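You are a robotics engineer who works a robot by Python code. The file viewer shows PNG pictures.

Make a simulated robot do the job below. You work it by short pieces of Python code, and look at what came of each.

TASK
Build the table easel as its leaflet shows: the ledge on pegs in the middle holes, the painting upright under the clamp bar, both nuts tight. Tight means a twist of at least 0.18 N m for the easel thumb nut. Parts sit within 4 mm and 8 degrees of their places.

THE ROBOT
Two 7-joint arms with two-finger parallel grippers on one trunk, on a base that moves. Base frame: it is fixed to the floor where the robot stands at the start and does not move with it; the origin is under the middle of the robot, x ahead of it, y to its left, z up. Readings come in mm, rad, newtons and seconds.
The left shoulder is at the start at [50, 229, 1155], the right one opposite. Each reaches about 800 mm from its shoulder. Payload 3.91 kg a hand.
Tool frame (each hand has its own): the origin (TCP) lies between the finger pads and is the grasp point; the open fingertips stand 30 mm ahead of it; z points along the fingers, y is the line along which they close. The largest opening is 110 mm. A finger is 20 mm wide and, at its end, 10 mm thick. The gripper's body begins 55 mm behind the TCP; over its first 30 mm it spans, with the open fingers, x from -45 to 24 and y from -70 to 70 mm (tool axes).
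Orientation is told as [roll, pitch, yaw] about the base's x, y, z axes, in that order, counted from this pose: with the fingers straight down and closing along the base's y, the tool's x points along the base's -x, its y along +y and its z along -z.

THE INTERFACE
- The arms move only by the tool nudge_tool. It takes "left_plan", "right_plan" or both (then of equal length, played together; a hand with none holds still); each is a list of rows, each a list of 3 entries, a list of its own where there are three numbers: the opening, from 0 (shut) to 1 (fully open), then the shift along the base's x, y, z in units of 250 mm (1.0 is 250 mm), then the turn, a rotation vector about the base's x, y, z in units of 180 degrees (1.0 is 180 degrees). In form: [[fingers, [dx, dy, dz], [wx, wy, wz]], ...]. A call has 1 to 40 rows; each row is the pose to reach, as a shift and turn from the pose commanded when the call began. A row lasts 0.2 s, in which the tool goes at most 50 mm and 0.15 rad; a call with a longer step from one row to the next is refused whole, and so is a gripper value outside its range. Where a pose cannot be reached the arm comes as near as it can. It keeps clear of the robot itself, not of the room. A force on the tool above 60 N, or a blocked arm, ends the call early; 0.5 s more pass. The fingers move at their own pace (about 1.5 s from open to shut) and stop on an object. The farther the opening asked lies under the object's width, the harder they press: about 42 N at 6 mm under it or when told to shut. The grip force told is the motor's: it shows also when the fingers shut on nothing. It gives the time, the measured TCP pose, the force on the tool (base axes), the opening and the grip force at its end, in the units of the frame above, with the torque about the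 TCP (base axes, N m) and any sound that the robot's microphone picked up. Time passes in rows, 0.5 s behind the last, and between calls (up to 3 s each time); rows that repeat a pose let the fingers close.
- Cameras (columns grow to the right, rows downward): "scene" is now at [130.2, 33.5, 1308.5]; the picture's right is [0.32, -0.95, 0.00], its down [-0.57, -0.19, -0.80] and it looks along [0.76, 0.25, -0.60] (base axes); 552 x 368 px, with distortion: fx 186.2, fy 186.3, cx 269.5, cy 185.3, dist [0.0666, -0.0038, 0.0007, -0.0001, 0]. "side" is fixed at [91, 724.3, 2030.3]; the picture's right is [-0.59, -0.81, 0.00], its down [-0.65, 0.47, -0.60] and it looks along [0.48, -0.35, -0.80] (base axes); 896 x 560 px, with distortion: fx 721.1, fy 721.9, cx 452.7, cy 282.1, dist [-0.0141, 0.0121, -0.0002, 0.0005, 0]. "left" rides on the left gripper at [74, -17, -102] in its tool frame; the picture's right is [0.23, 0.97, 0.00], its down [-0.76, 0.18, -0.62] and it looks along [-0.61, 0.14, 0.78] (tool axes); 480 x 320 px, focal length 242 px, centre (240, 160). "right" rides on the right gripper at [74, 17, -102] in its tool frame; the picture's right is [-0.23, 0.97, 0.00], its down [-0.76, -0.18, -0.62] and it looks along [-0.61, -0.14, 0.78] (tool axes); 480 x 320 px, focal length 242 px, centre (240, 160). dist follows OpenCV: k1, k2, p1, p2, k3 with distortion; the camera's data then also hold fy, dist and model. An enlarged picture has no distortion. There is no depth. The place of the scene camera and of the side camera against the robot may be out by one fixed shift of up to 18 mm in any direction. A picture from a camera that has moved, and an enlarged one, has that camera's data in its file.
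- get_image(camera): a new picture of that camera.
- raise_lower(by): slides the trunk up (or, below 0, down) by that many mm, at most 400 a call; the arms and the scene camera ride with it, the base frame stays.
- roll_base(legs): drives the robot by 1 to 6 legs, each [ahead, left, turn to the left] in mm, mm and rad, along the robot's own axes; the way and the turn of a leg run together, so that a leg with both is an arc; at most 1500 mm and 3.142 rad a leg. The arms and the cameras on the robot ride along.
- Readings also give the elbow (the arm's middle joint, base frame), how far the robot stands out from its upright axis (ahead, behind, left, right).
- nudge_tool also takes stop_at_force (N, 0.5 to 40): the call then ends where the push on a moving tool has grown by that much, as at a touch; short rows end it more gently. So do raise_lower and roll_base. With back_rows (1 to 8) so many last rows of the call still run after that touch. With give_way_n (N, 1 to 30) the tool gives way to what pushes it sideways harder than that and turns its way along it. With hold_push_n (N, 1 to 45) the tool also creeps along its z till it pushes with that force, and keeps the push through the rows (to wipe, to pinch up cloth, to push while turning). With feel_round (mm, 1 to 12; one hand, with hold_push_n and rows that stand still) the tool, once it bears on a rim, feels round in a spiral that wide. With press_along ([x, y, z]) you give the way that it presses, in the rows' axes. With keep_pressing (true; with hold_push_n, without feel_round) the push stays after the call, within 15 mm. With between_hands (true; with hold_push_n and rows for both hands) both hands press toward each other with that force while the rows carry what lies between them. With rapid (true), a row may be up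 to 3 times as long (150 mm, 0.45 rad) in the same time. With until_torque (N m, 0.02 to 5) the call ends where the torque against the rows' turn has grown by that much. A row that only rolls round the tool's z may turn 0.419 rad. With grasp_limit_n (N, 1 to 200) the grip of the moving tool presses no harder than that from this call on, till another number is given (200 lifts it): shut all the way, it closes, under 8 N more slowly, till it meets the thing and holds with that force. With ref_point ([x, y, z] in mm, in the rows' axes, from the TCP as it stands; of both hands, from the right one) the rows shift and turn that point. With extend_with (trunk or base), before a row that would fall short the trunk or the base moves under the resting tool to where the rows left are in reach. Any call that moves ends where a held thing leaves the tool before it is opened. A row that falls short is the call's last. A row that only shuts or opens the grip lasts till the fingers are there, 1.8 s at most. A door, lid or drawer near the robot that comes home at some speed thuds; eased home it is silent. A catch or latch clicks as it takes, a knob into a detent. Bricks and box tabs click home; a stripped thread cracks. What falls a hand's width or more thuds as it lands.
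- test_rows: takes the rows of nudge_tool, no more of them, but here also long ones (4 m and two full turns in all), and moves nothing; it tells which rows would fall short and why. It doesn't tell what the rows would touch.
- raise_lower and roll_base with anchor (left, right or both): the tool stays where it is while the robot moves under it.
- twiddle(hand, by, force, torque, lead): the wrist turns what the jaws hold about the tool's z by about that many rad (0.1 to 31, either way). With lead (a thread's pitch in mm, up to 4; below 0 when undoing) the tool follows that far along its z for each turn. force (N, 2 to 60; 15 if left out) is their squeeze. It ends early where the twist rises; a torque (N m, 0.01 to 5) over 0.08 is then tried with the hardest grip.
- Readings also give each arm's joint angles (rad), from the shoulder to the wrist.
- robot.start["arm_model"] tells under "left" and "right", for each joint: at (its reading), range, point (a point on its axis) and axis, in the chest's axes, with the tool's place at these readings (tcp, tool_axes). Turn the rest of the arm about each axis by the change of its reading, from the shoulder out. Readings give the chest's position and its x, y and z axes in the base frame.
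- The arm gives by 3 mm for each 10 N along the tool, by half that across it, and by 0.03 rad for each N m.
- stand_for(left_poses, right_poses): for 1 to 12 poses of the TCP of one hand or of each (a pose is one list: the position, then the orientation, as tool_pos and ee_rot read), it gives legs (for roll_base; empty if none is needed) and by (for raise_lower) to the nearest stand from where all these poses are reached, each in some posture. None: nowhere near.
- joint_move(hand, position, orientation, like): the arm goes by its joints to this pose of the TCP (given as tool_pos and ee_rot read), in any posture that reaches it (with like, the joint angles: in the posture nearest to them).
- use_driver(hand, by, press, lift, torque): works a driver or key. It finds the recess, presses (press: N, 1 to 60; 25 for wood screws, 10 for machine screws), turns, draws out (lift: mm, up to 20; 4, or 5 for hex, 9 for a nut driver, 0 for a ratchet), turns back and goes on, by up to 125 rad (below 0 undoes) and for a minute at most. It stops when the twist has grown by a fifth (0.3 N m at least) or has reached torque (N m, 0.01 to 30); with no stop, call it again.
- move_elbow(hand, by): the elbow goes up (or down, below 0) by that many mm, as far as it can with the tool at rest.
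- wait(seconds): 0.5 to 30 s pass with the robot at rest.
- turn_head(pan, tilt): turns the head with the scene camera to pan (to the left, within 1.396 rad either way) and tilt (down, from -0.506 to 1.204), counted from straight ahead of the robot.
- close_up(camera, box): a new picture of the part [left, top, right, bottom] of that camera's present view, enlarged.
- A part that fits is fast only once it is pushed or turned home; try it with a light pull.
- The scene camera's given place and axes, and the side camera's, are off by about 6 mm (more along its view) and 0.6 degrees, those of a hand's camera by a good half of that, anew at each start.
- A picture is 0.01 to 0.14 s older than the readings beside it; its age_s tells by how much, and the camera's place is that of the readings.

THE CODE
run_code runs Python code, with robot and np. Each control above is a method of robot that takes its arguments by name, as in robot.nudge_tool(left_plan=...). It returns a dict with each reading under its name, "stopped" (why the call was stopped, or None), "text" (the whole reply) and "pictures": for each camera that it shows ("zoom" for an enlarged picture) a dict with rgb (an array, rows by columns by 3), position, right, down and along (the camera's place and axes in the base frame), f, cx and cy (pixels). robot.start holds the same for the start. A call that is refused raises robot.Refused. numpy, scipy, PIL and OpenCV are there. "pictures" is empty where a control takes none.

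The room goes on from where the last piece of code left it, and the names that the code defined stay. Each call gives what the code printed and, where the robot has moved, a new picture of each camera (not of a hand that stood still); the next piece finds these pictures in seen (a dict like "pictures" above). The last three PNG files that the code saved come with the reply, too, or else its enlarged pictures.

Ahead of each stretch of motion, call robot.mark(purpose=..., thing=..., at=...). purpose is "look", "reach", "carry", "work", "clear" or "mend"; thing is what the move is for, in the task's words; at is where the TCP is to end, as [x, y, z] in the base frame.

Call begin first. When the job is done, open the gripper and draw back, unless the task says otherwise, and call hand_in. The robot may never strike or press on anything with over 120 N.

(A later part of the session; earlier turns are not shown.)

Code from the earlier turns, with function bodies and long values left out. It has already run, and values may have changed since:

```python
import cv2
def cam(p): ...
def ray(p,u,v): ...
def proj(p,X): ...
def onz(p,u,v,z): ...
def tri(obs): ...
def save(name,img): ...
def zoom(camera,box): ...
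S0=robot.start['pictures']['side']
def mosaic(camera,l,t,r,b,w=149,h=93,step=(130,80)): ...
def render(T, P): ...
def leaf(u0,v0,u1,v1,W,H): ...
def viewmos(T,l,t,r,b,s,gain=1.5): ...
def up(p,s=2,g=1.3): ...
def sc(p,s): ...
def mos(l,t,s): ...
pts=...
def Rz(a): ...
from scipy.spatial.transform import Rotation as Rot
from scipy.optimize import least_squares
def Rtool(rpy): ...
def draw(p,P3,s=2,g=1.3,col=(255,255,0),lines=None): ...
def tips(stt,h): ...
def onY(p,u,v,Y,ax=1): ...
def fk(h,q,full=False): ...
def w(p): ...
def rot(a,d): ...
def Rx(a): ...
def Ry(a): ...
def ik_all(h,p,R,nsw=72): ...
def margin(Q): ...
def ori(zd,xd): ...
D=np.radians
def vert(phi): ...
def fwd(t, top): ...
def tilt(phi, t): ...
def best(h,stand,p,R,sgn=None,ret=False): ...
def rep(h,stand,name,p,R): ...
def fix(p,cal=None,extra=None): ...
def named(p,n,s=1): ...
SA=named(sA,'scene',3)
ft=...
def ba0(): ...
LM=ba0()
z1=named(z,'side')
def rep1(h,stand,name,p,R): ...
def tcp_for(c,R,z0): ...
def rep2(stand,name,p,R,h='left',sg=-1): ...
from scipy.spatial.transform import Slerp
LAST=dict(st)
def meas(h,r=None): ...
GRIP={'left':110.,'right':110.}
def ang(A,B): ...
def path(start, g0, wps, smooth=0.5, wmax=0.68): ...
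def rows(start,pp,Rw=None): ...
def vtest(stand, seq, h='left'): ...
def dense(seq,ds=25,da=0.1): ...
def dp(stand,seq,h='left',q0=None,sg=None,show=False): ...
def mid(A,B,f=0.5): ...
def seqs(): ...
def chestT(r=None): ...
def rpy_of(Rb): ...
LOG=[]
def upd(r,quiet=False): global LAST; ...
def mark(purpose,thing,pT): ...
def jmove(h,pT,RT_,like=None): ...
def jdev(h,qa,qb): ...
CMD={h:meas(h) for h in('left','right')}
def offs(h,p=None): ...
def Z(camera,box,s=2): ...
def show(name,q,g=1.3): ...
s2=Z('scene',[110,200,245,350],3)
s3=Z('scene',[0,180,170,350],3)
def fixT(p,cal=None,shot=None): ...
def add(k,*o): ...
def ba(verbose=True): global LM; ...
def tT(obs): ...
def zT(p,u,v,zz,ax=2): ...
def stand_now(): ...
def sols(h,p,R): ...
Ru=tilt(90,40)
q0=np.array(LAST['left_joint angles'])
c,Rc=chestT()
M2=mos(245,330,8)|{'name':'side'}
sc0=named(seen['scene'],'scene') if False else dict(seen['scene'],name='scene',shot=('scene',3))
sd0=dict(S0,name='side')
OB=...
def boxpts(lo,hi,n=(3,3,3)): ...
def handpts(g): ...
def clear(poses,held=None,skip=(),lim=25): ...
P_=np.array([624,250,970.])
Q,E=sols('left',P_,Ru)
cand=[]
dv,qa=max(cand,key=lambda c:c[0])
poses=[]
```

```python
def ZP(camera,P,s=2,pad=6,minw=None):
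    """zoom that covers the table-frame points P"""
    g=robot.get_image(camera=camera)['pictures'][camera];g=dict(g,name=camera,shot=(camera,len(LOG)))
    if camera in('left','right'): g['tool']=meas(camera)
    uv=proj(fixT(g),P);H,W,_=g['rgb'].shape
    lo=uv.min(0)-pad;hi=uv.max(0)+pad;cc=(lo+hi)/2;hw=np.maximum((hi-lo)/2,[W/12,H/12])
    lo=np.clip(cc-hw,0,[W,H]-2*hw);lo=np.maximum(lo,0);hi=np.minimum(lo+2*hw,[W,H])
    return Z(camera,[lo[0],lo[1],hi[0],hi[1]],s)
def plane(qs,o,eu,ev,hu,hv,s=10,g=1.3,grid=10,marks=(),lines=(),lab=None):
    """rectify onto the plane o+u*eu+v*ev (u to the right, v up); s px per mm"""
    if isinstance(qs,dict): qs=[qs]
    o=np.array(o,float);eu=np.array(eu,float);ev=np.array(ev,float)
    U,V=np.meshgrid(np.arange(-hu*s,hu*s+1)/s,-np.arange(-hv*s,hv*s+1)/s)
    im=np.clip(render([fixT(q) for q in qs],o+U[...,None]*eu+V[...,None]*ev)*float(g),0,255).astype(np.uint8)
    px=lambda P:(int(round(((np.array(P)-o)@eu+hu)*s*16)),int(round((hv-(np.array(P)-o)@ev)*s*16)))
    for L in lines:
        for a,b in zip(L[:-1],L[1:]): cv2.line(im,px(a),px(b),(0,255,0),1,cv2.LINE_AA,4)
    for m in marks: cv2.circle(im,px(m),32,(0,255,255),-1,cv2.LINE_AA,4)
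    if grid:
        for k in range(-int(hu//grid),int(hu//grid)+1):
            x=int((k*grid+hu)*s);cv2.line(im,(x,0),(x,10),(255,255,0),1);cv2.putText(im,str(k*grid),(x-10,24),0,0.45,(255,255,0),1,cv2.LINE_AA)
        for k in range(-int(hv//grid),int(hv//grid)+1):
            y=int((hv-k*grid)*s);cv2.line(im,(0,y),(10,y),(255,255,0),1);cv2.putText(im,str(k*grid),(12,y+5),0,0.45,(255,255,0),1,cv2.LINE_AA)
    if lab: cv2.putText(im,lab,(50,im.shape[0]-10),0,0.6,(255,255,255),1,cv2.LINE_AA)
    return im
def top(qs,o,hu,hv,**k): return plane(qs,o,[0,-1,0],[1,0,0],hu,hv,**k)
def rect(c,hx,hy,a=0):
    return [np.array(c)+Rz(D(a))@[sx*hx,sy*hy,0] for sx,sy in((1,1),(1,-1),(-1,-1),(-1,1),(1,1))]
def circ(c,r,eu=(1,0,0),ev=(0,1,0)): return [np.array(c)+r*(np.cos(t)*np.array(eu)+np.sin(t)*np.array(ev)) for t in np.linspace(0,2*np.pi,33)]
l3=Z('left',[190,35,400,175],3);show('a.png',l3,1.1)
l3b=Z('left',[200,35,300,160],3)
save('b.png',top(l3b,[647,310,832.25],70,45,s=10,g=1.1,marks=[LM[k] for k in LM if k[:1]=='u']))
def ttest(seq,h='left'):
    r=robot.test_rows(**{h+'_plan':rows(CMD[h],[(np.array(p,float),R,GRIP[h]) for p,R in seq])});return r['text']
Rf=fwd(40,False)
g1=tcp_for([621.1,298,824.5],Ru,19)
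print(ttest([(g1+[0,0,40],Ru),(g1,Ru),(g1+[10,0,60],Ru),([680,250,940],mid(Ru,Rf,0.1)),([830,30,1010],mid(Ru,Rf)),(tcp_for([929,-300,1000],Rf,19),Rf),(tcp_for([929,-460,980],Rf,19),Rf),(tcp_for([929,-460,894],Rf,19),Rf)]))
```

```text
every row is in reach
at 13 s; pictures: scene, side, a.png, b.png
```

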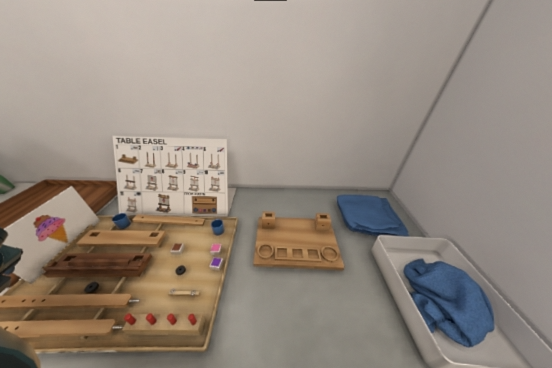

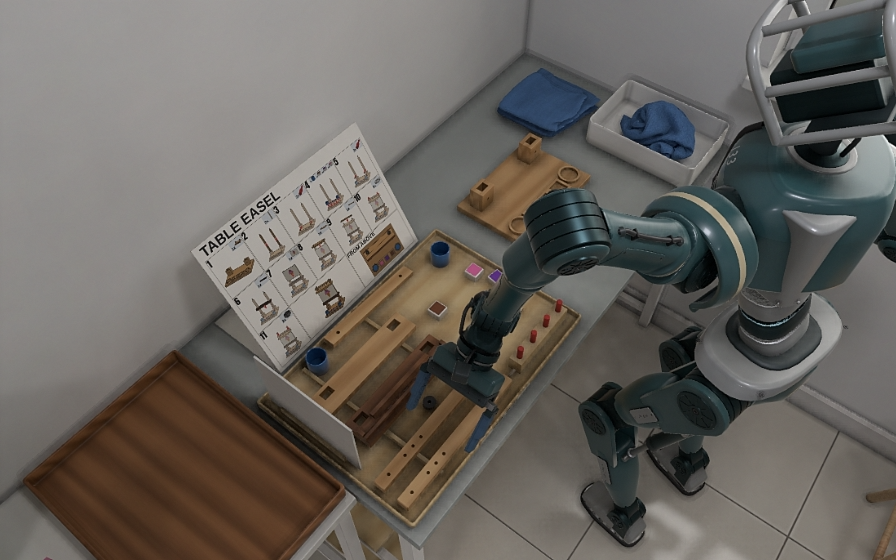

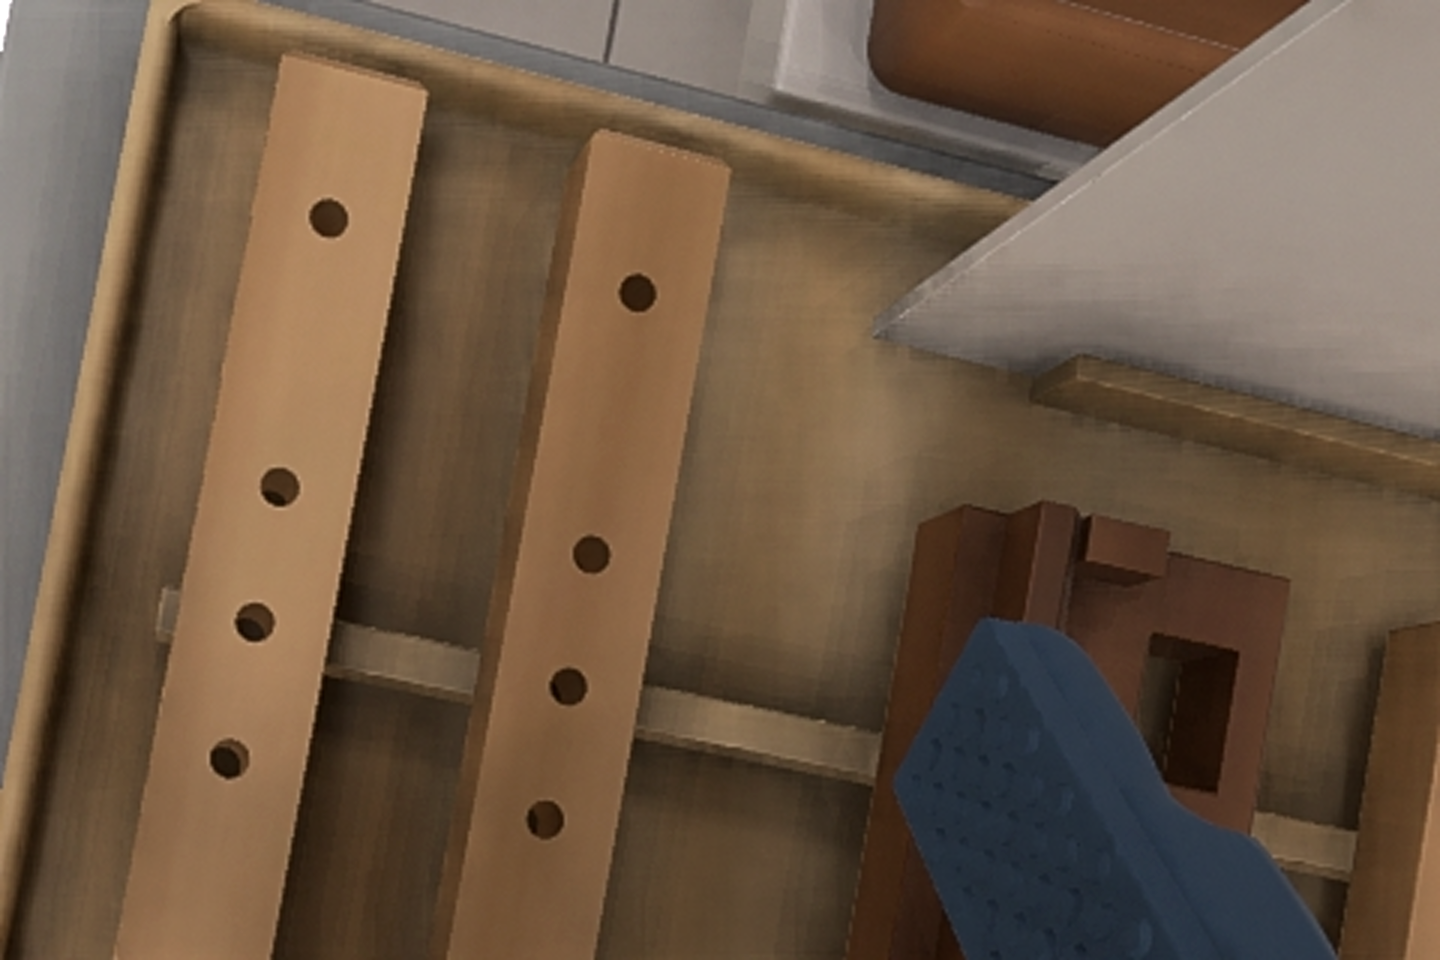

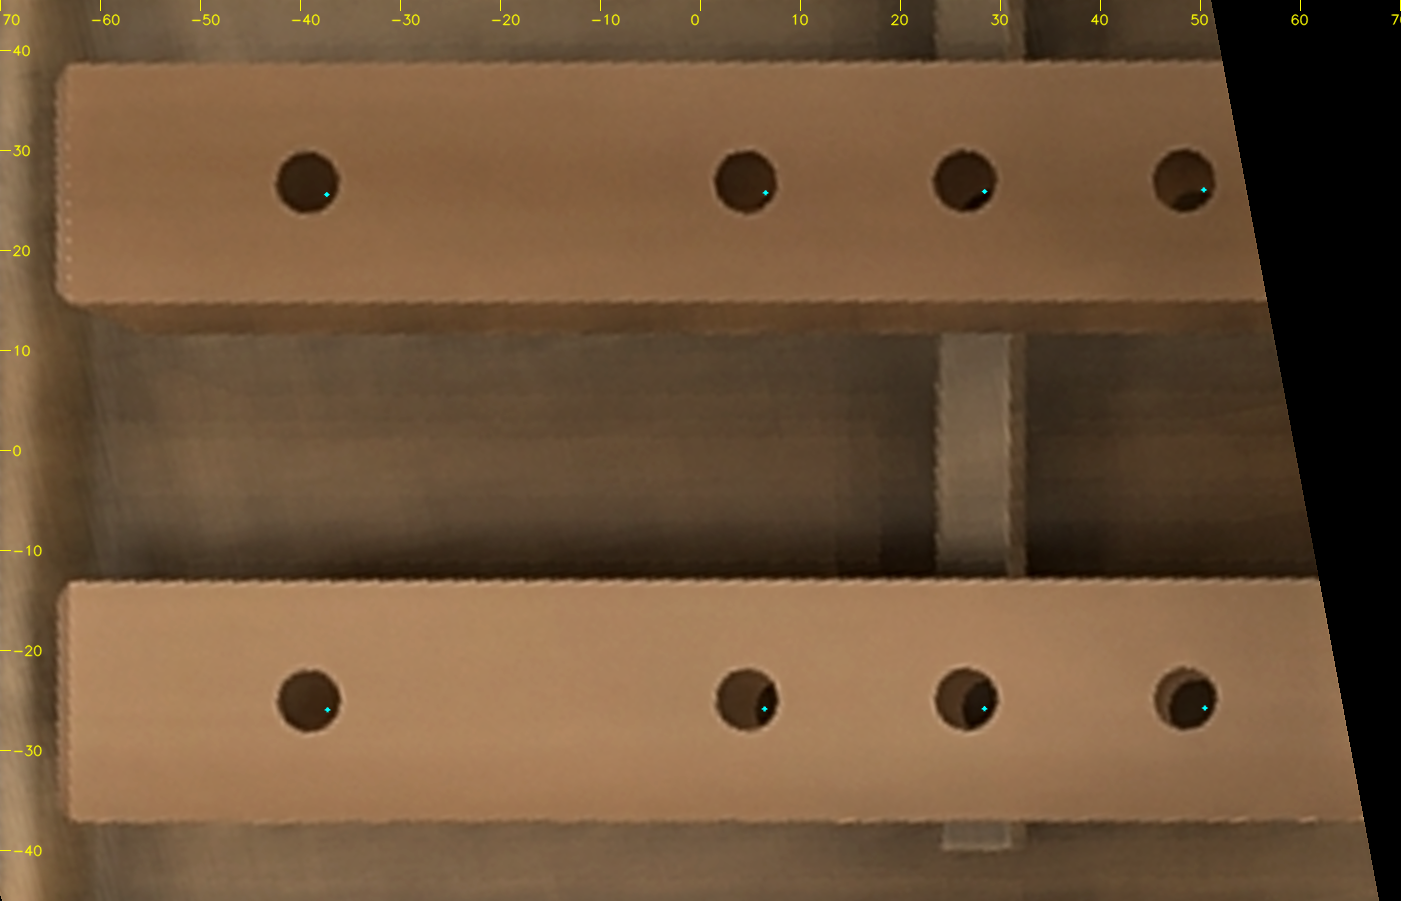

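```python
for k,(u,v) in dict(u1h0=(329,218),u1h1=(280,486.5),u1h2=(254.5,622),u1h3=(229,758.5),u2h0=(637.5,292.5),u2h1=(591,554),u2h2=(568,686),u2h3=(545,819.5)).items(): add(k,(l3,u,v))
l3c=Z('left',[400,170,480,270],3);show('a.png',l3c,1.2)
T,R=meas('left')
sg=ZP('side',[T+R@np.array([x,y,zz]) for x in(-10,10) for y in(-65,65) for zz in (0,30)],2)
im=np.clip(sg['rgb']*1.9,0,255).astype(np.uint8)
for u,v in proj(fixT(sg),[T+R@np.array([x,y,30]) for x in(-10,10) for y in(-55,55)]): cv2.circle(im,(int(u),int(v)),3,(255,255,0),-1)
save('b.png',im)
print(offs('left'))
ba(False)
for k in ['u1h0','u1h3','u2h0','sLa','sLc','sRa','sRc','peg1','peg4']: print(k,LM[k])
```

```text
(array([  75.91,  -17.11, -103.13]), array([[ 0.23, -0.76, -0.61],
       [ 0.97,  0.18,  0.14],
       [ 0.  , -0.62,  0.78]]))
side [-0.01  0.02 -0.26] [ 7.71 -8.07 -6.04]
scene [-0.18 -0.21  0.  ] [ 14.68  -3.82 -13.19]
left [-0.14 -0.23 -0.21] [-2.55 -1.2   1.26]
right [-0.1  -0.21  0.21] [ 0.16 -1.24 -1.12]
('left', 0) [-0.   -0.01  0.02] [-0.11  0.29  0.27]
('left', 3) [-0.    0.01 -0.01] [0.19 0.02 0.35]
('left', 4) [-0.01  0.    0.01] [-0.12 -0.65 -0.01]
('right', 0) [-0.   -0.   -0.02] [ 0.12 -0.17 -0.06]
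('scene', 0) [-0.01  0.04 -0.01] [ 0.18 -0.09  0.06]
('scene', 3) [ 0.02 -0.03  0.02] [-0.08  0.1  -0.15]
cost 67.10316196616529 514 3.1192651982305857
u1h0 [621.99 348.39 831.95]
u1h3 [622.1  260.59 831.93]
u2h0 [673.72 348.53 831.96]
sLa [ 922.88 -257.81  870.03]
sLc [ 938.46 -282.09  870.15]
sRa [ 922.34 -447.71  870.18]
sRc [ 938.51 -472.44  870.09]
peg1 [628.02  19.67 866.77]
peg4 [ 628.48 -115.42  866.72]
at 13 s; pictures: a.png, b.png
```

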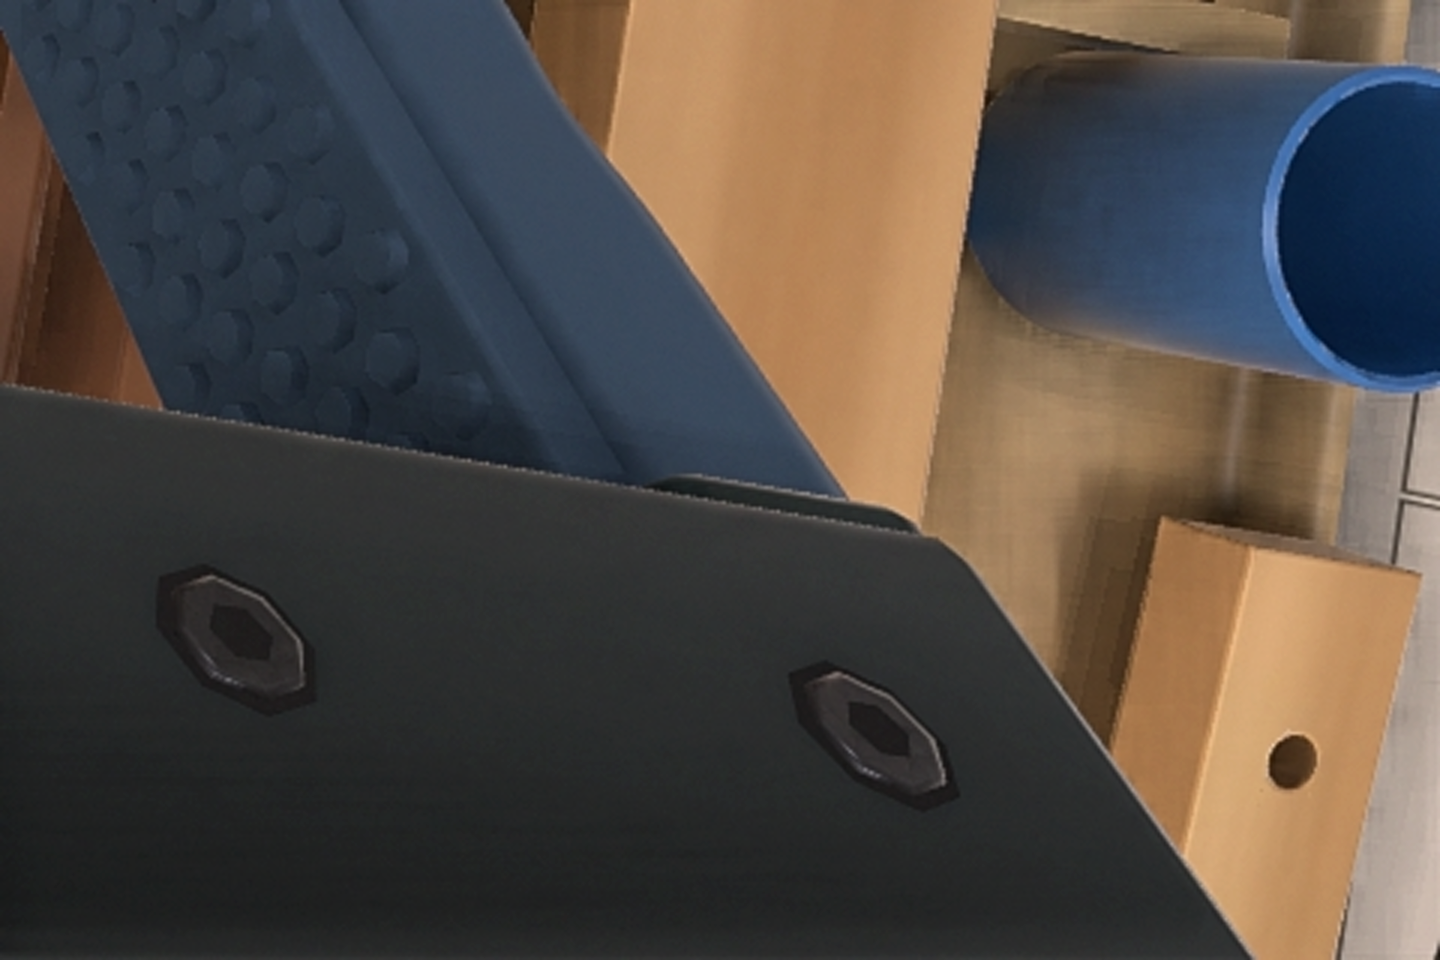

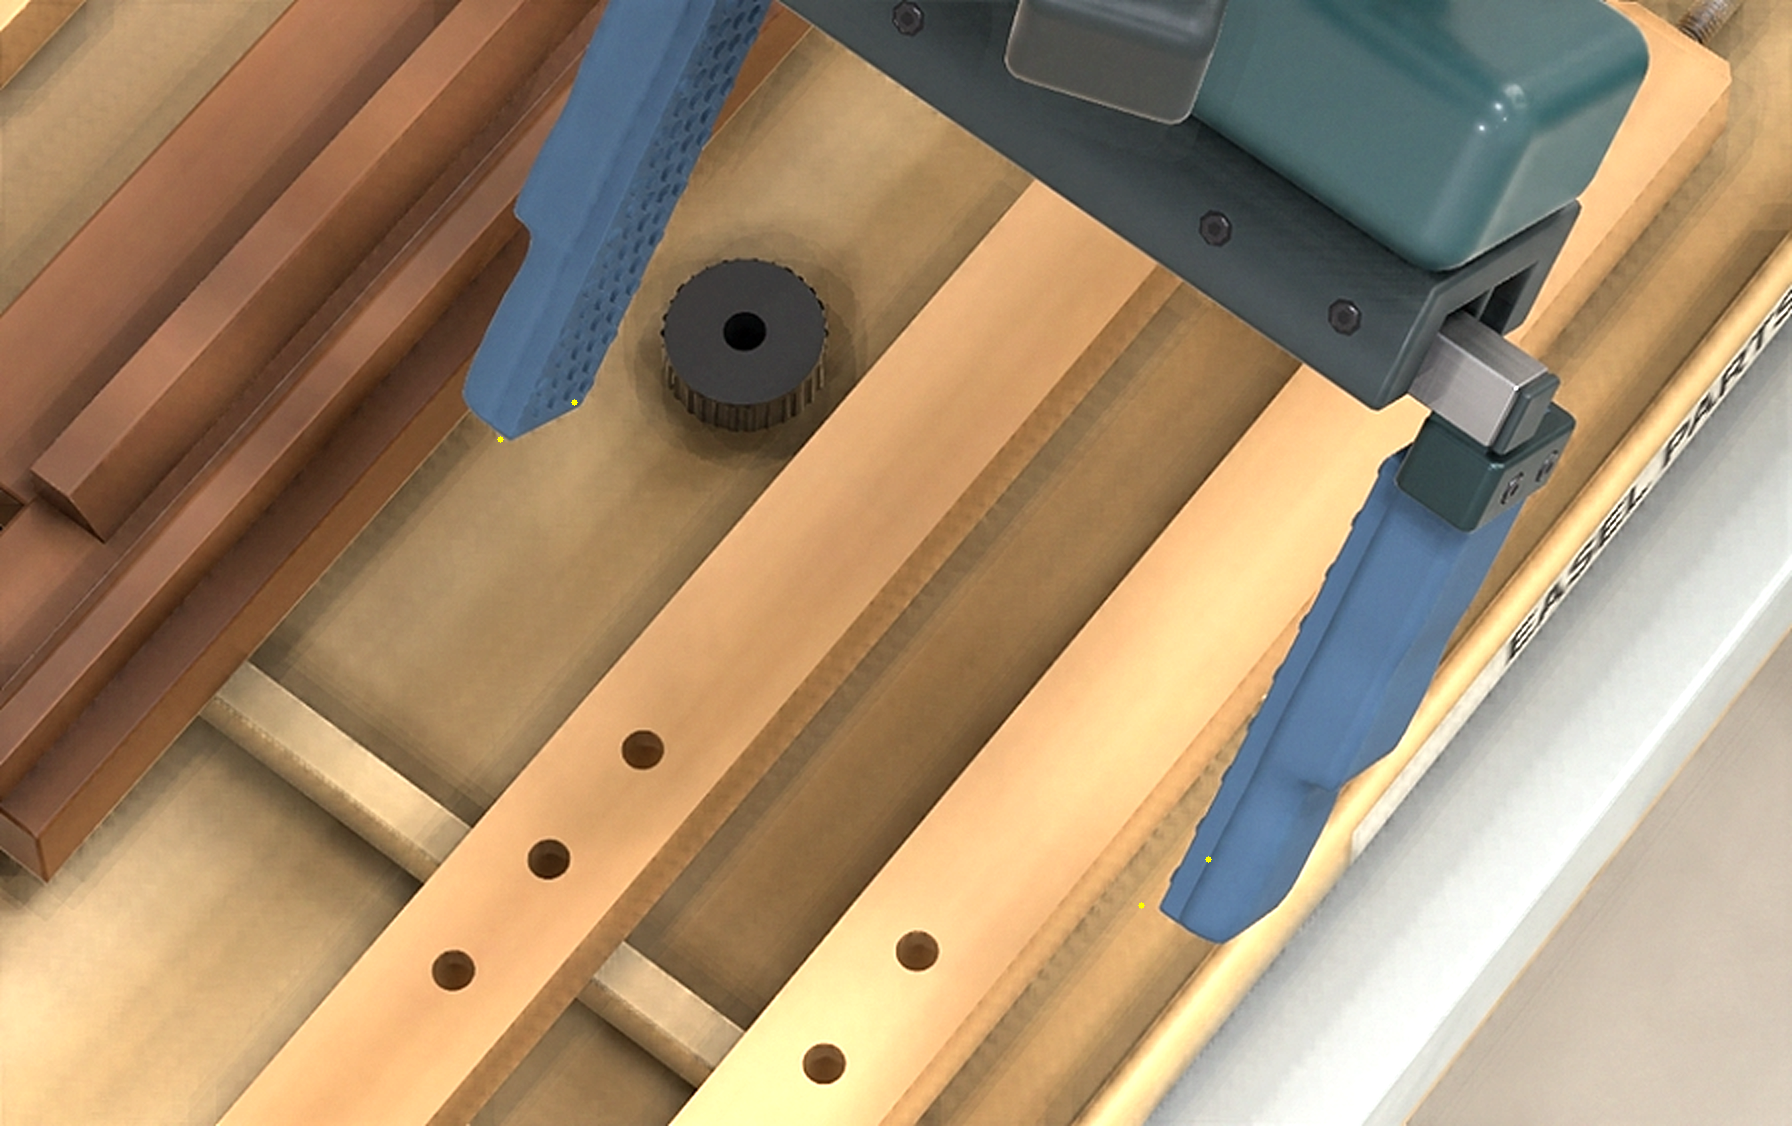

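```python
add('topL',(l3c,1292,761))
sg['tools']={'left':meas('left')}
ft=[(p,u,v,h,[t[0],np.sign(t[1])*55.4,t[2]]) for p,u,v,h,t in ft]
ft+=[(sg,511,440,'left',[10,55.4,30]),(sg,1160,908,'left',[10,-55.4,30])]
ba(False)
for k in ['u1h0','u1h3','u2h0','sLa','sLc','sRa','sRc','peg1','peg4']: print(k,LM[k])
def go(wps,h='left',held=None,skip=(),check=True,smooth=0.5,hold=0,dry=False,wmax=0.68,**kw):
    pp=path(CMD[h],GRIP[h],wps,smooth=smooth,wmax=wmax);pp+=[pp[-1]]*hold
    cl=clear(pp,held,skip,lim=12)
    if cl: print('near:',cl)
    rw=rows(CMD[h],pp);print(len(rw),'rows')
    assert len(rw)<=40
    if check:
        t=robot.test_rows(**{h+'_plan':rw})['text']
        if 'every row' not in t: print(t);raise RuntimeError('not in reach')
    if dry: return pp
    r=robot.nudge_tool(**{h+'_plan':rw},**kw)
    CMD[h]=(pp[-1][0],pp[-1][1]);GRIP[h]=pp[-1][2]
    upd(r)
    if r['stopped'] or any(k in kw for k in('hold_push_n','give_way_n')): CMD[h]=meas(h)
    return r
def grip(g,h='left',**kw):
    r=robot.nudge_tool(**{h+'_plan':[[g/110,[0,0,0],[0,0,0]]]},**kw);GRIP[h]=g;return upd(r)
UG=74.
gp=np.array([LM['u1h1'][0],LM['u1h0'][1]+25-UG,LM['u1h0'][2]-7.8]);g1=tcp_for(gp,Ru,19);print(gp,g1)
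pp=go([(g1+[0,0,45],Ru,38,90),(g1,Ru,38,60)],dry=True,skip=())
```

```text
side [-0.    0.03 -0.23] [ 7.53 -7.91 -5.17]
scene [-0.12 -0.2   0.02] [ 14.1   -3.93 -12.86]
left [-0.17 -0.24 -0.18] [-2.07 -1.29  0.56]
right [-0.12 -0.24  0.23] [ 0.7  -1.05 -1.99]
('left', 0) [-0.   -0.01  0.02] [0.04 0.4  0.2 ]
('left', 3) [ 0.  0. -0.] [0.24 0.02 0.37]
('left', 4) [-0.    0.02 -0.01] [ 0.07 -0.36 -0.12]
('right', 0) [-0.   -0.01 -0.02] [ 0.15 -0.2  -0.05]
('scene', 0) [-0.01  0.04 -0.01] [ 0.24 -0.07 -0.03]
('scene', 3) [ 0.02 -0.03  0.01] [-0.15  0.08 -0.06]
cost 65.08476801489144 520 3.1476246169952797
u1h0 [622.1  348.5  832.73]
u1h3 [622.16 260.69 832.7 ]
u2h0 [673.82 348.58 832.74]
sLa [ 922.64 -257.81  871.04]
sLc [ 938.2  -282.09  871.16]
sRa [ 921.98 -447.65  871.19]
sRc [ 938.14 -472.39  871.1 ]
peg1 [627.96  19.73 867.53]
peg4 [ 628.34 -115.37  867.48]
[622.19 299.5  824.93] [622.19 287.28 839.48]
near: {'u1': (5.8, 8, (-10, -19, 30)), 'u2': (3.8, 10, (-11, 35, 5)), 'tray': (-4.9, 11, (-10, 19, 30)), 'table': (10.1, 11, (-10, 19, 30))}
12 rows
at 13 s; pictures: scene, side
```

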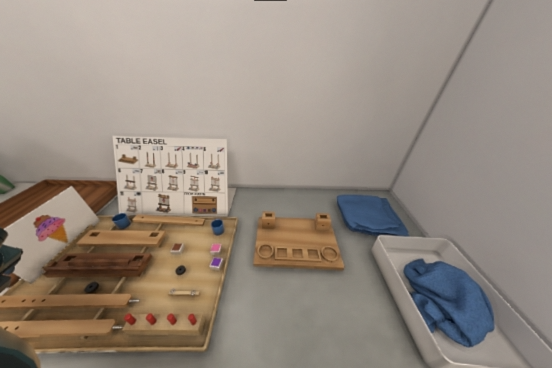

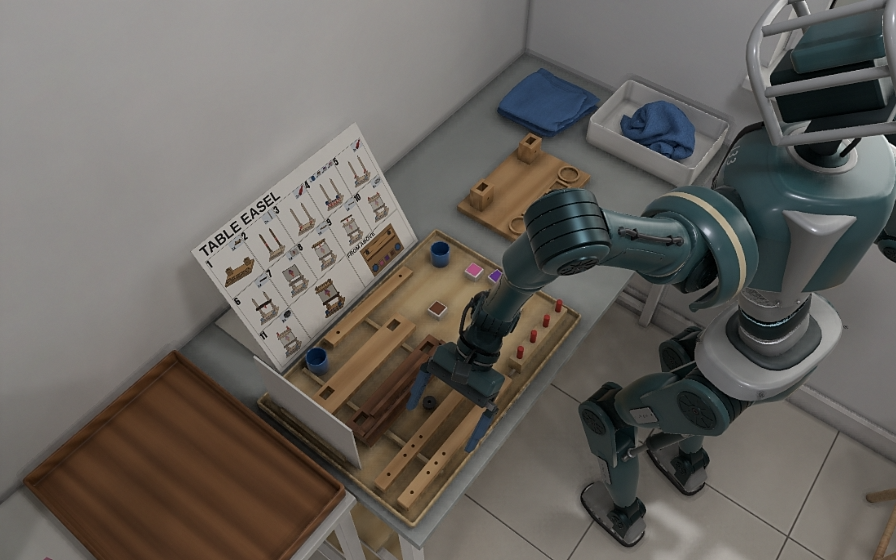

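```python
def path(start,g0,wps,smooth=0.5,wmax=0.68):
    P=[np.array(start[0],float)];Rs=[start[1]];G=[g0];T=[0.]
    for p,R,g,v in wps:
        p=P[-1] if p is None else np.array(p,float);R=Rs[-1] if R is None else R
        T.append(T[-1]+max(np.linalg.norm(p-P[-1])/v,ang(Rs[-1],R)/wmax,0.02));P.append(p);Rs.append(R);G.append(G[-1] if g is None else g)
    n=max(1,int(np.ceil((T[-1]+smooth)/0.2-1e-6)));k=(n*0.2-smooth)/T[-1];T=np.array(T)*k
    P=np.array(P);sl=Slerp(T,Rot.from_matrix(np.array(Rs)));out=[]
    for i in range(1,n+1):
        ts=np.clip(i*0.2-np.linspace(0,smooth,15),0,T[-1])
        p=np.array([np.interp(ts,T,P[:,j]).mean() for j in range(3)])
        seg=int(np.clip(np.searchsorted(T,i*0.2-smooth/2-0.1),1,len(T)-1))
        out.append((p,sl(ts).mean().as_matrix(),float(G[seg])))
    out[-1]=(out[-1][0],out[-1][1],float(G[-1]))
    return out
def go(wps,h='left',held=None,skip=(),check=True,smooth=0.5,hold=0,dry=False,wmax=0.68,end=None,pre=None,hg=None,**kw):
    pp=path(CMD[h],GRIP[h] if pre is None else pre,wps,smooth=smooth,wmax=wmax)
    cl=clear([(p,R,g if hg is None else hg) for p,R,g in pp],held,skip,lim=12)
    pp+=[pp[-1]]*hold
    if pre is not None: pp=[(CMD[h][0],CMD[h][1],float(pre))]+pp
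    if end is not None: pp+=[(pp[-1][0],pp[-1][1],float(end))]
    if cl: print('near:',cl)
    rw=rows(CMD[h],pp);print(len(rw),'rows')
    assert len(rw)<=40
    if check:
        t=robot.test_rows(**{h+'_plan':rw})['text']
        if 'every row' not in t: print(t);raise RuntimeError('not in reach')
    if dry: return pp
    r=robot.nudge_tool(**{h+'_plan':rw},**kw)
    CMD[h]=(pp[-1][0],pp[-1][1]);GRIP[h]=pp[-1][2]
    upd(r)
    if r['stopped'] or any(k in kw for k in('hold_push_n','give_way_n')): CMD[h]=meas(h)
    return r
mark('reach','upright',g1)
r=go([(g1+[0,0,45],Ru,35,75),(g1,Ru,35,55)],hold=1,end=0)
```

```text
near: {'u1': (4.3, 9, (-10, -18, 30)), 'u2': (5.3, 11, (-11, 34, 5)), 'tray': (-4.9, 12, (-10, 18, 30)), 'table': (10.1, 12, (-10, 18, 30))}
15 rows
t 16.5 stopped: None | L [620.81 287.1  840.2 ] dcmd [-1.38 -0.18  0.72] drot [ 0.17 -0.22  0.21] gap 23.3 gripF 42.0
   F [-0.17 -0.58  1.  ] M [ 0.07 -0.02 -0.02] q [-0.17  1.85 -1.06  1.94  0.65 -0.94 -0.31] elbow [ 538.  210. 1269.] chest z 1205.5
   > left joints allow a turn about the tool's z of: [3.491, -3.491]
at 17 s; pictures: scene, left, side
```

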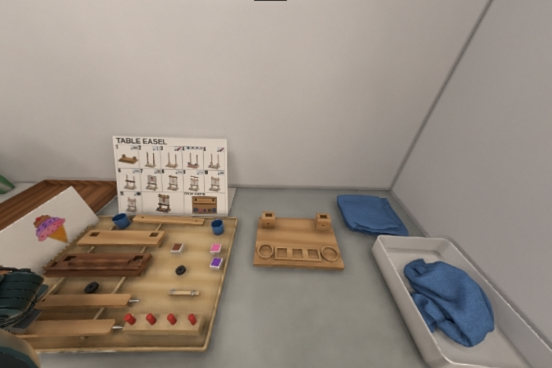

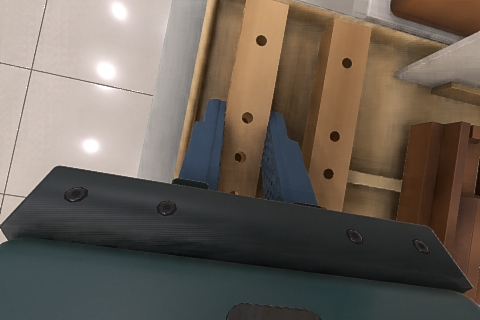

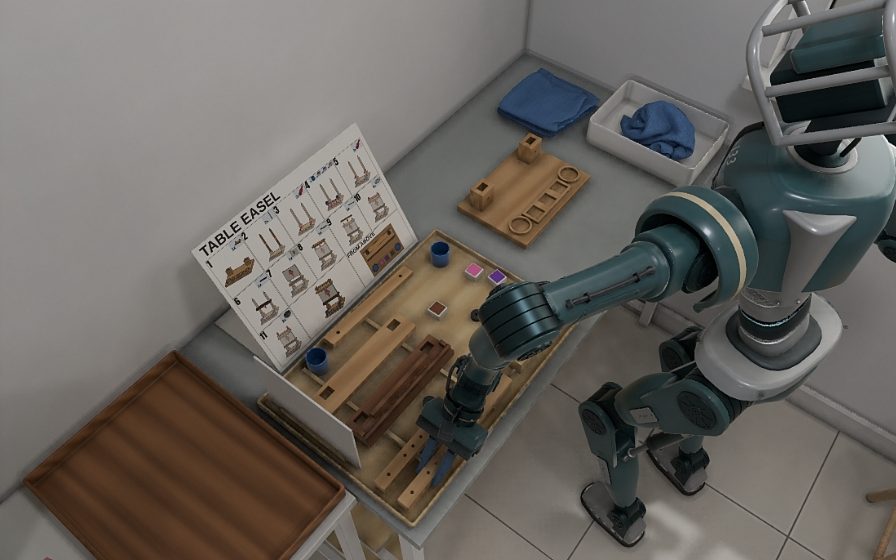

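```python
def blob(q,C,eu=(1,0,0),ev=(0,1,0),rad=3.15,srch=3.5,dark=True):
    """centre of a round hole near C in the plane (eu,ev); returns pixel and point"""
    s=12;hw=rad+srch+1.5;eu=np.array(eu,float);ev=np.array(ev,float);C=np.array(C,float)
    t=np.arange(-hw*s,hw*s+1)/s;U,V=np.meshgrid(t,t);f=fixT(q)
    im=render([f],C+U[...,None]*eu+V[...,None]*ev).astype(np.float32).mean(2);im=cv2.GaussianBlur(im,(0,0),1.0)
    from scipy.ndimage import map_coordinates
    an=np.linspace(0,2*np.pi,48,endpoint=False);cs=np.stack([np.cos(an),np.sin(an)],1)
    smp=lambda xy:map_coordinates(im,[(xy[...,1]+hw)*s,(xy[...,0]+hw)*s],order=1)
    g=np.arange(-srch,srch+.01,0.25);G=np.stack(np.meshgrid(g,g),-1).reshape(-1,1,2)
    sg=1 if dark else -1
    score=(sg*(smp(G+cs*(rad+0.5))-smp(G+cs*(rad-0.5)))).clip(-30,30).mean(1);c0=G[score.argmax(),0]
    for it in range(2):
        rr=np.arange(rad-1.0,rad+1.0,0.04);prof=smp(c0+cs[:,None]*rr[None,:,None]);gr=sg*np.gradient(prof,axis=1)
        E=c0+cs*rr[gr.argmax(1)][:,None]
        sol=least_squares(lambda x:np.linalg.norm(E-x[:2],axis=1)-x[2],[*c0,rad],loss='cauchy',f_scale=0.1);c0=sol.x[:2]
    P=C+c0[0]*eu+c0[1]*ev
    return proj(f,P)[0],P,sol.x[2],float(np.median(np.abs(sol.fun)))
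l4=Z('left',[215,20,365,200],3)
for k in ['u1h0','u1h1','u1h2','u2h0','u2h2','u2h3']:
    uv,P,rr,e=blob(l4,LM[k]);print(k,uv,P-LM[k],round(rr,2),round(e,3))
    if k[1]=='2': add(k,(l4,*uv))
T,R=meas('left')
inh0={k:R.T@(blob(l4,LM[k])[1]-T) for k in ['u1h0','u1h1','u1h2']};print(inh0)
print(offs('left')[0])
# held upright in the tool frame
ax=R.T@[0,1,0];hn=R.T@[0,0,-1];foot=inh0['u1h0']+25*ax+7.8*hn
def heldU(foot,ax,hn): return np.array([foot-ax*s+hn*a+np.cross(ax,hn)*b for s in np.linspace(0,305,12) for a in(-8,8) for b in(-12,12)]+[foot-ax*331])
HU=heldU(foot,ax,hn)
SR=np.mean([LM['sR'+k] for k in 'abcd'],0);SL=np.mean([LM['sL'+k] for k in 'abcd'],0);print(SL,SR,foot)
hov=SR+[0,0,12]-Rf@foot
wps=[(g1+[3,-3,45],Ru,None,110),([660,255,935],mid(Ru,Rf,0.08),None,200),([790,110,1000],mid(Ru,Rf,0.4),None,220),([880,-120,1020],mid(Ru,Rf,0.78),None,220),([hov[0],-330,1012],Rf,None,220),(hov+[0,10,28],Rf,None,180),(hov,Rf,None,60)]
pp=go(wps,held=HU,skip=('u1',),hg=24,dry=True)
v,tr=dp(stand_now(),[CMD['left']]+[(w_[0],w_[1]) for w_ in wps],q0=np.array(LAST['left_joint angles']),show=True);print(v)
```

```text
u1h0 [567.12 110.14] [-1.53  0.74  0.  ] 3.13 0.022
u1h1 [492.73 521.38] [-1.49  0.54  0.  ] 3.14 0.011
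u1h2 [455.26 731.52] [-1.31  0.41  0.  ] 3.15 0.035
u2h0 [1023.54  229.81] [-0.79  0.8   0.  ] 3.13 0.021
u2h2 [925.11 820.73] [-0.7   0.41  0.  ] 3.14 0.027
u2h3 [873.11 983.35] [-3.58  4.13  0.  ] 2.66 0.205
{'u1h0': array([42.67, -0.05, 45.79]), 'u1h1': array([ 9.  , -0.07, 17.41]), 'u1h2': array([-7.87, -0.03,  3.13])}
[  74.55  -15.2  -101.91]
[ 930.38 -269.99  871.1 ] [ 930.07 -460.05  871.14] [56.74  0.01 67.87]
near: {'tray': (-0.1, 0, (-10, 12, 30)), 'u2': (10.5, 0, (-11, 28, 5)), 'pegblock': (10.1, 0, 'held')}
28 rows
[622. 287. 839.] [-0.1  1.8 -1.1  1.9  0.7 -1.  -0.3] [ 532.  211. 1268.] 0.57
[648. 265. 918.] [ 0.   2.1 -1.1  2.1  0.9 -0.9 -0.4] [ 517.  190. 1340.] 0.42
[703. 207. 957.] [ 0.1  2.1 -0.8  2.1  1.2 -0.9 -0.4] [ 513.  182. 1358.] 0.40
[761. 142. 986.] [-0.   2.1 -0.6  2.1  1.4 -0.9 -0.2] [ 528.  174. 1363.] 0.43
[ 808.   64. 1004.] [ 0.   1.8 -0.3  2.1  1.3 -1.2  0. ] [ 534.  209. 1274.] 0.42
[ 844.  -28. 1012.] [ 0.8  1.4 -0.8  2.1  1.  -1.5  0.4] [ 580.  192. 1157.] 0.40
[ 880. -120. 1020.] [ 1.   1.1 -1.   2.1  0.8 -1.5  0.8] [ 640.  144. 1136.] 0.43
[ 895. -213. 1016.] [ 1.1  0.8 -1.1  2.   0.6 -1.6  1.1] [ 688.   72. 1110.] 0.44
[ 911. -307. 1013.] [ 1.1  0.5 -1.2  1.8  0.4 -1.6  1.3] [ 712.  -16. 1085.] 0.40
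[ 915. -402. 1004.] [ 1.2  0.2 -1.3  1.5  0.3 -1.6  1.4] [ 721. -107. 1094.] 0.43
[ 915. -460.  970.] [ 1.1  0.  -1.3  1.2  0.2 -1.5  1.4] [ 700. -168. 1076.] 0.42
[ 915. -460.  970.] [ 1.1  0.  -1.3  1.2  0.2 -1.5  1.4] [ 700. -168. 1076.] 0.42
0.3964200752468368
at 17 s; pictures: scene, side, 099_zoom.png
```

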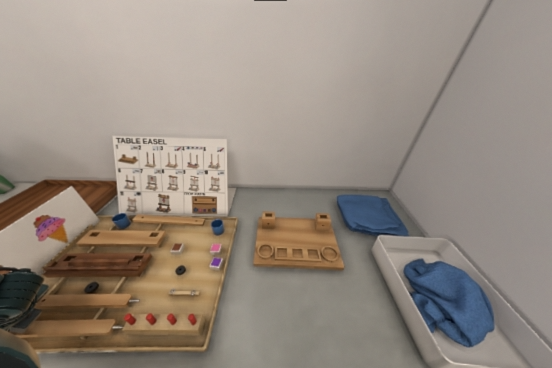

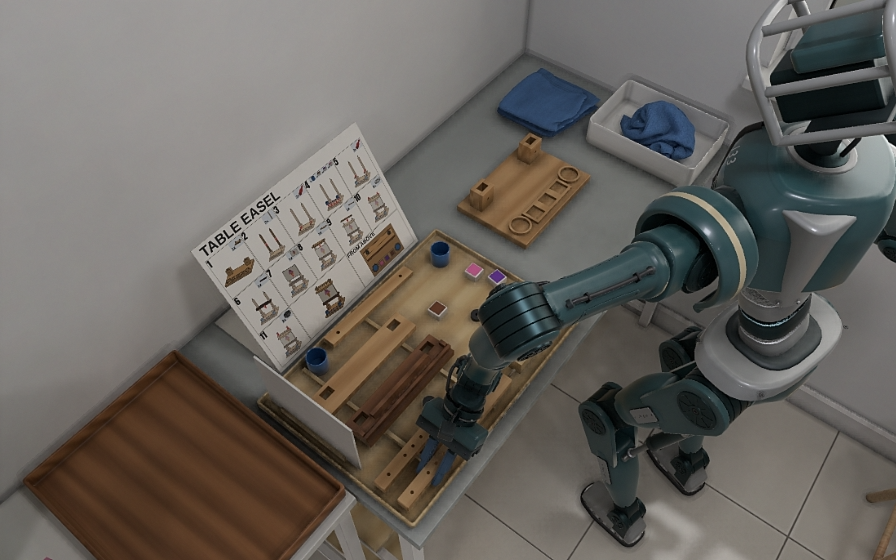

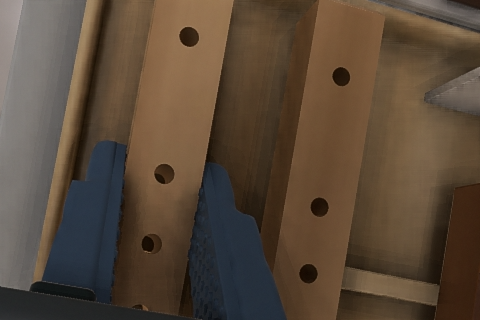

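```python
pts['u2h3'].pop();add('u2h1',(l4,*blob(l4,LM['u2h1'])[0]))
wps[0]=(g1+[0,2,45],Ru,None,110)
mark('carry','upright',SR-[0,0,50]-Rf@foot)
r=go(wps,held=HU,skip=('u1',),hg=24,check=False)
OB.pop('u1')
```

```text
near: {'tray': (-0.1, 0, (-10, 12, 30)), 'u2': (10.8, 0, (-11, 28, 5)), 'pegblock': (10.6, 0, 'held')}
28 rows
t 23.0 stopped: None | L [ 914.22 -459.58  970.8 ] dcmd [-0.33  0.48  0.57] drot [-0.07  0.21  0.03] gap 23.2 gripF 41.8
   F [ 0.69  0.21 -1.8 ] M [0.04 0.02 0.  ] q [ 0.93 -0.07 -0.97  1.23 -0.09 -1.51  1.17] elbow [ 667. -183. 1033.] chest z 1205.7
   > left joints allow a turn about the tool's z of: [4.887, -2.094]
at 23 s; pictures: scene, left, side
```

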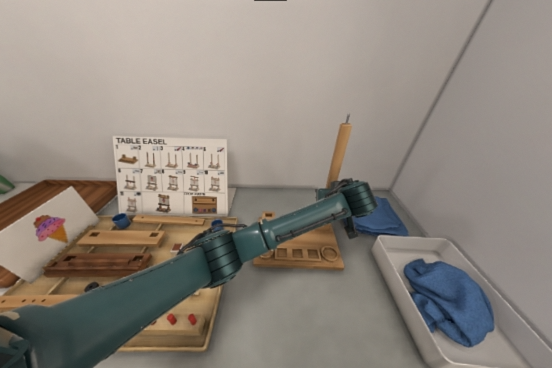

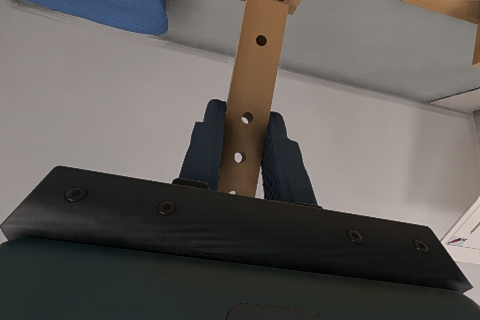

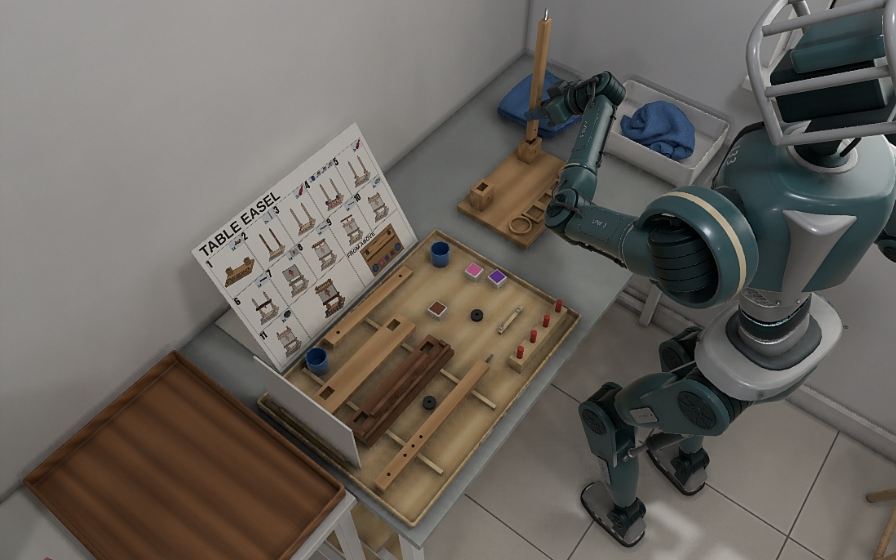

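```python
def over(q,lines=(),marks=(),g=1.4):
    f=fixT(q);im=np.clip(q['rgb']*float(g),0,255).astype(np.uint8)
    for L in lines:
        uv=proj(f,np.array(L))
        for a,b in zip(uv[:-1],uv[1:]): cv2.line(im,tuple(int(x*16) for x in a),tuple(int(x*16) for x in b),(0,255,0),1,cv2.LINE_AA,4)
    if len(marks):
        for a in proj(f,np.array(marks)): cv2.circle(im,tuple(int(x*16) for x in a),32,(0,255,255),-1,cv2.LINE_AA,4)
    return im
def crop(im,q,P,hw,hh=None,s=1):
    u,v=proj(fixT(q),P)[0];hh=hh or hw
    M=np.array([[s,0,s*(hw-u)],[0,s,s*(hh-v)]],float);return cv2.warpAffine(im,M,(int(2*hw*s),int(2*hh*s)),flags=cv2.INTER_CUBIC)
def upright_check(S):
    T,R=meas('left');wv=np.cross(ax,hn)
    lq=Z('left',[215,0,315,180],3)
    for k,v in inh0.items():
        uv,P,rr,e=blob(lq,T+R@v,R@ax,R@wv,srch=2);print(k,'slip',R.T@(P-T)-v,round(rr,2),round(e,3))
    Fp=T+R@foot;print('foot',Fp,'axis',-R@ax)
    sec=lambda s:[T+R@(foot-ax*s+hn*a*7.8+wv*b*12) for a,b in((1,1),(1,-1),(-1,-1),(-1,1),(1,1))]
    tip=T+R@(foot-ax*331)
    a=ZP('side',[S+[0,0,15]],2);b=ZP('side',[tip-[0,0,20]],2);c_=ZP('scene',[tip-[0,0,20]],2)
    i1=crop(over(a,[sec(1.2),rect(S,7.9,12.2)]),a,S+[0,0,10],200,200,2)
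    i2=crop(over(b,[sec(301)],[tip]),b,tip-[0,0,20],200,200,1);i3=crop(over(c_,[sec(301)],[tip]),c_,tip-[0,0,20],200,200,1)
    save('a.png',np.hstack([i1,np.vstack([i2,i3])]))
    return a,b,c_,lq
ua=upright_check(SR)
```

```text
u1h0 slip [ 0.03 -0.04  0.03] 3.13 0.022
u1h1 slip [0.04 0.01 0.03] 3.13 0.038
u1h2 slip [0.08 0.17 0.06] 2.99 0.062
foot [ 929.42 -459.67  883.65] axis [ 0. -0.  1.]
at 23 s; pictures: a.png
```

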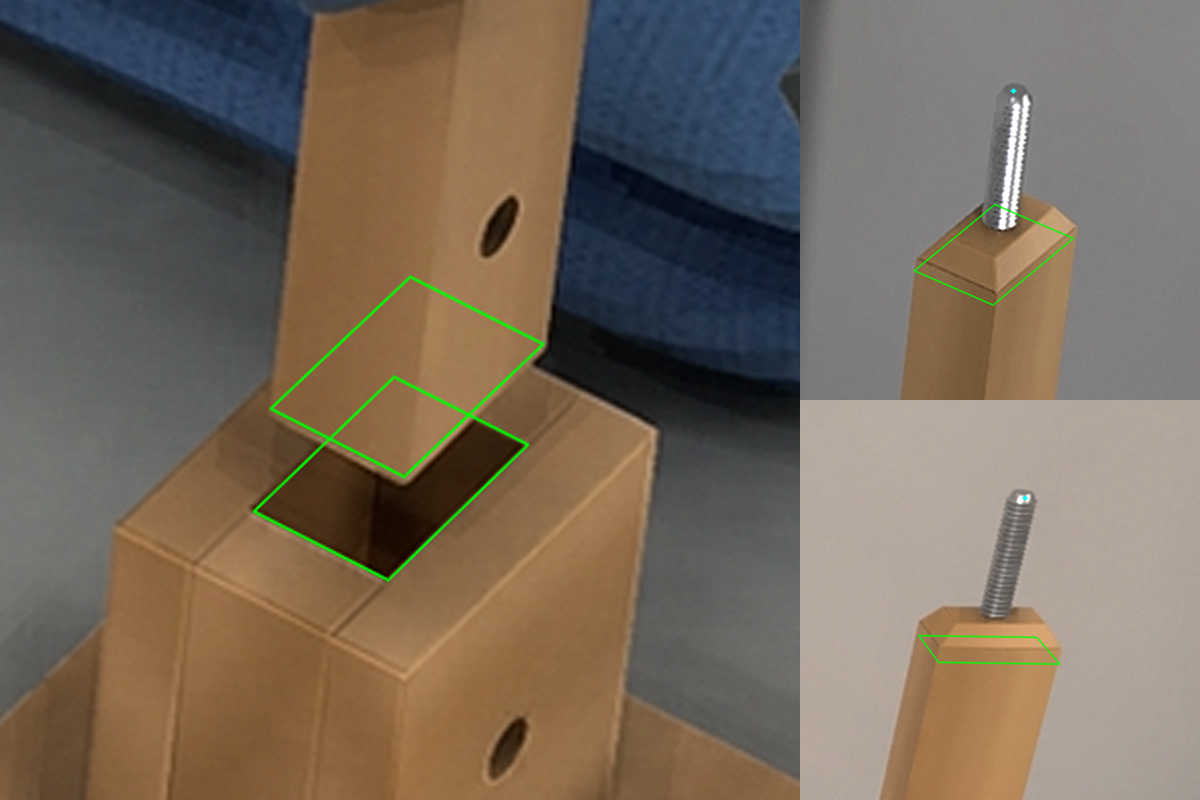

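```python
p0=CMD['left'][0].copy()
mark('carry','upright',SR-[0,0,50]-Rf@foot)
r=go([(p0+[0.5,-0.3,-8],Rf,None,25),(p0+[0.5,-0.3,-66],Rf,None,25)],skip=('sockR',),hg=24,check=False,smooth=0.3,stop_at_force=9)
T,R=meas('left');print('foot',T+R@foot)
```

```text
15 rows
t 26.2 stopped: None | L [ 916.62 -460.29  906.9 ] dcmd [1.57 0.07 2.67] drot [-0.07 -0.19 -0.03] gap 23.2 gripF 42.0
   F [2.39 1.38 6.7 ] M [0.03 0.1  0.06] q [ 0.87 -0.08 -1.03  1.1  -0.15 -1.36  1.26] elbow [ 651. -185. 1014.] chest z 1206.3
   > left joints allow a turn about the tool's z of: [5.061, -2.094]
foot [ 932.43 -460.39  819.86]
at 26 s; pictures: scene, left, side
```

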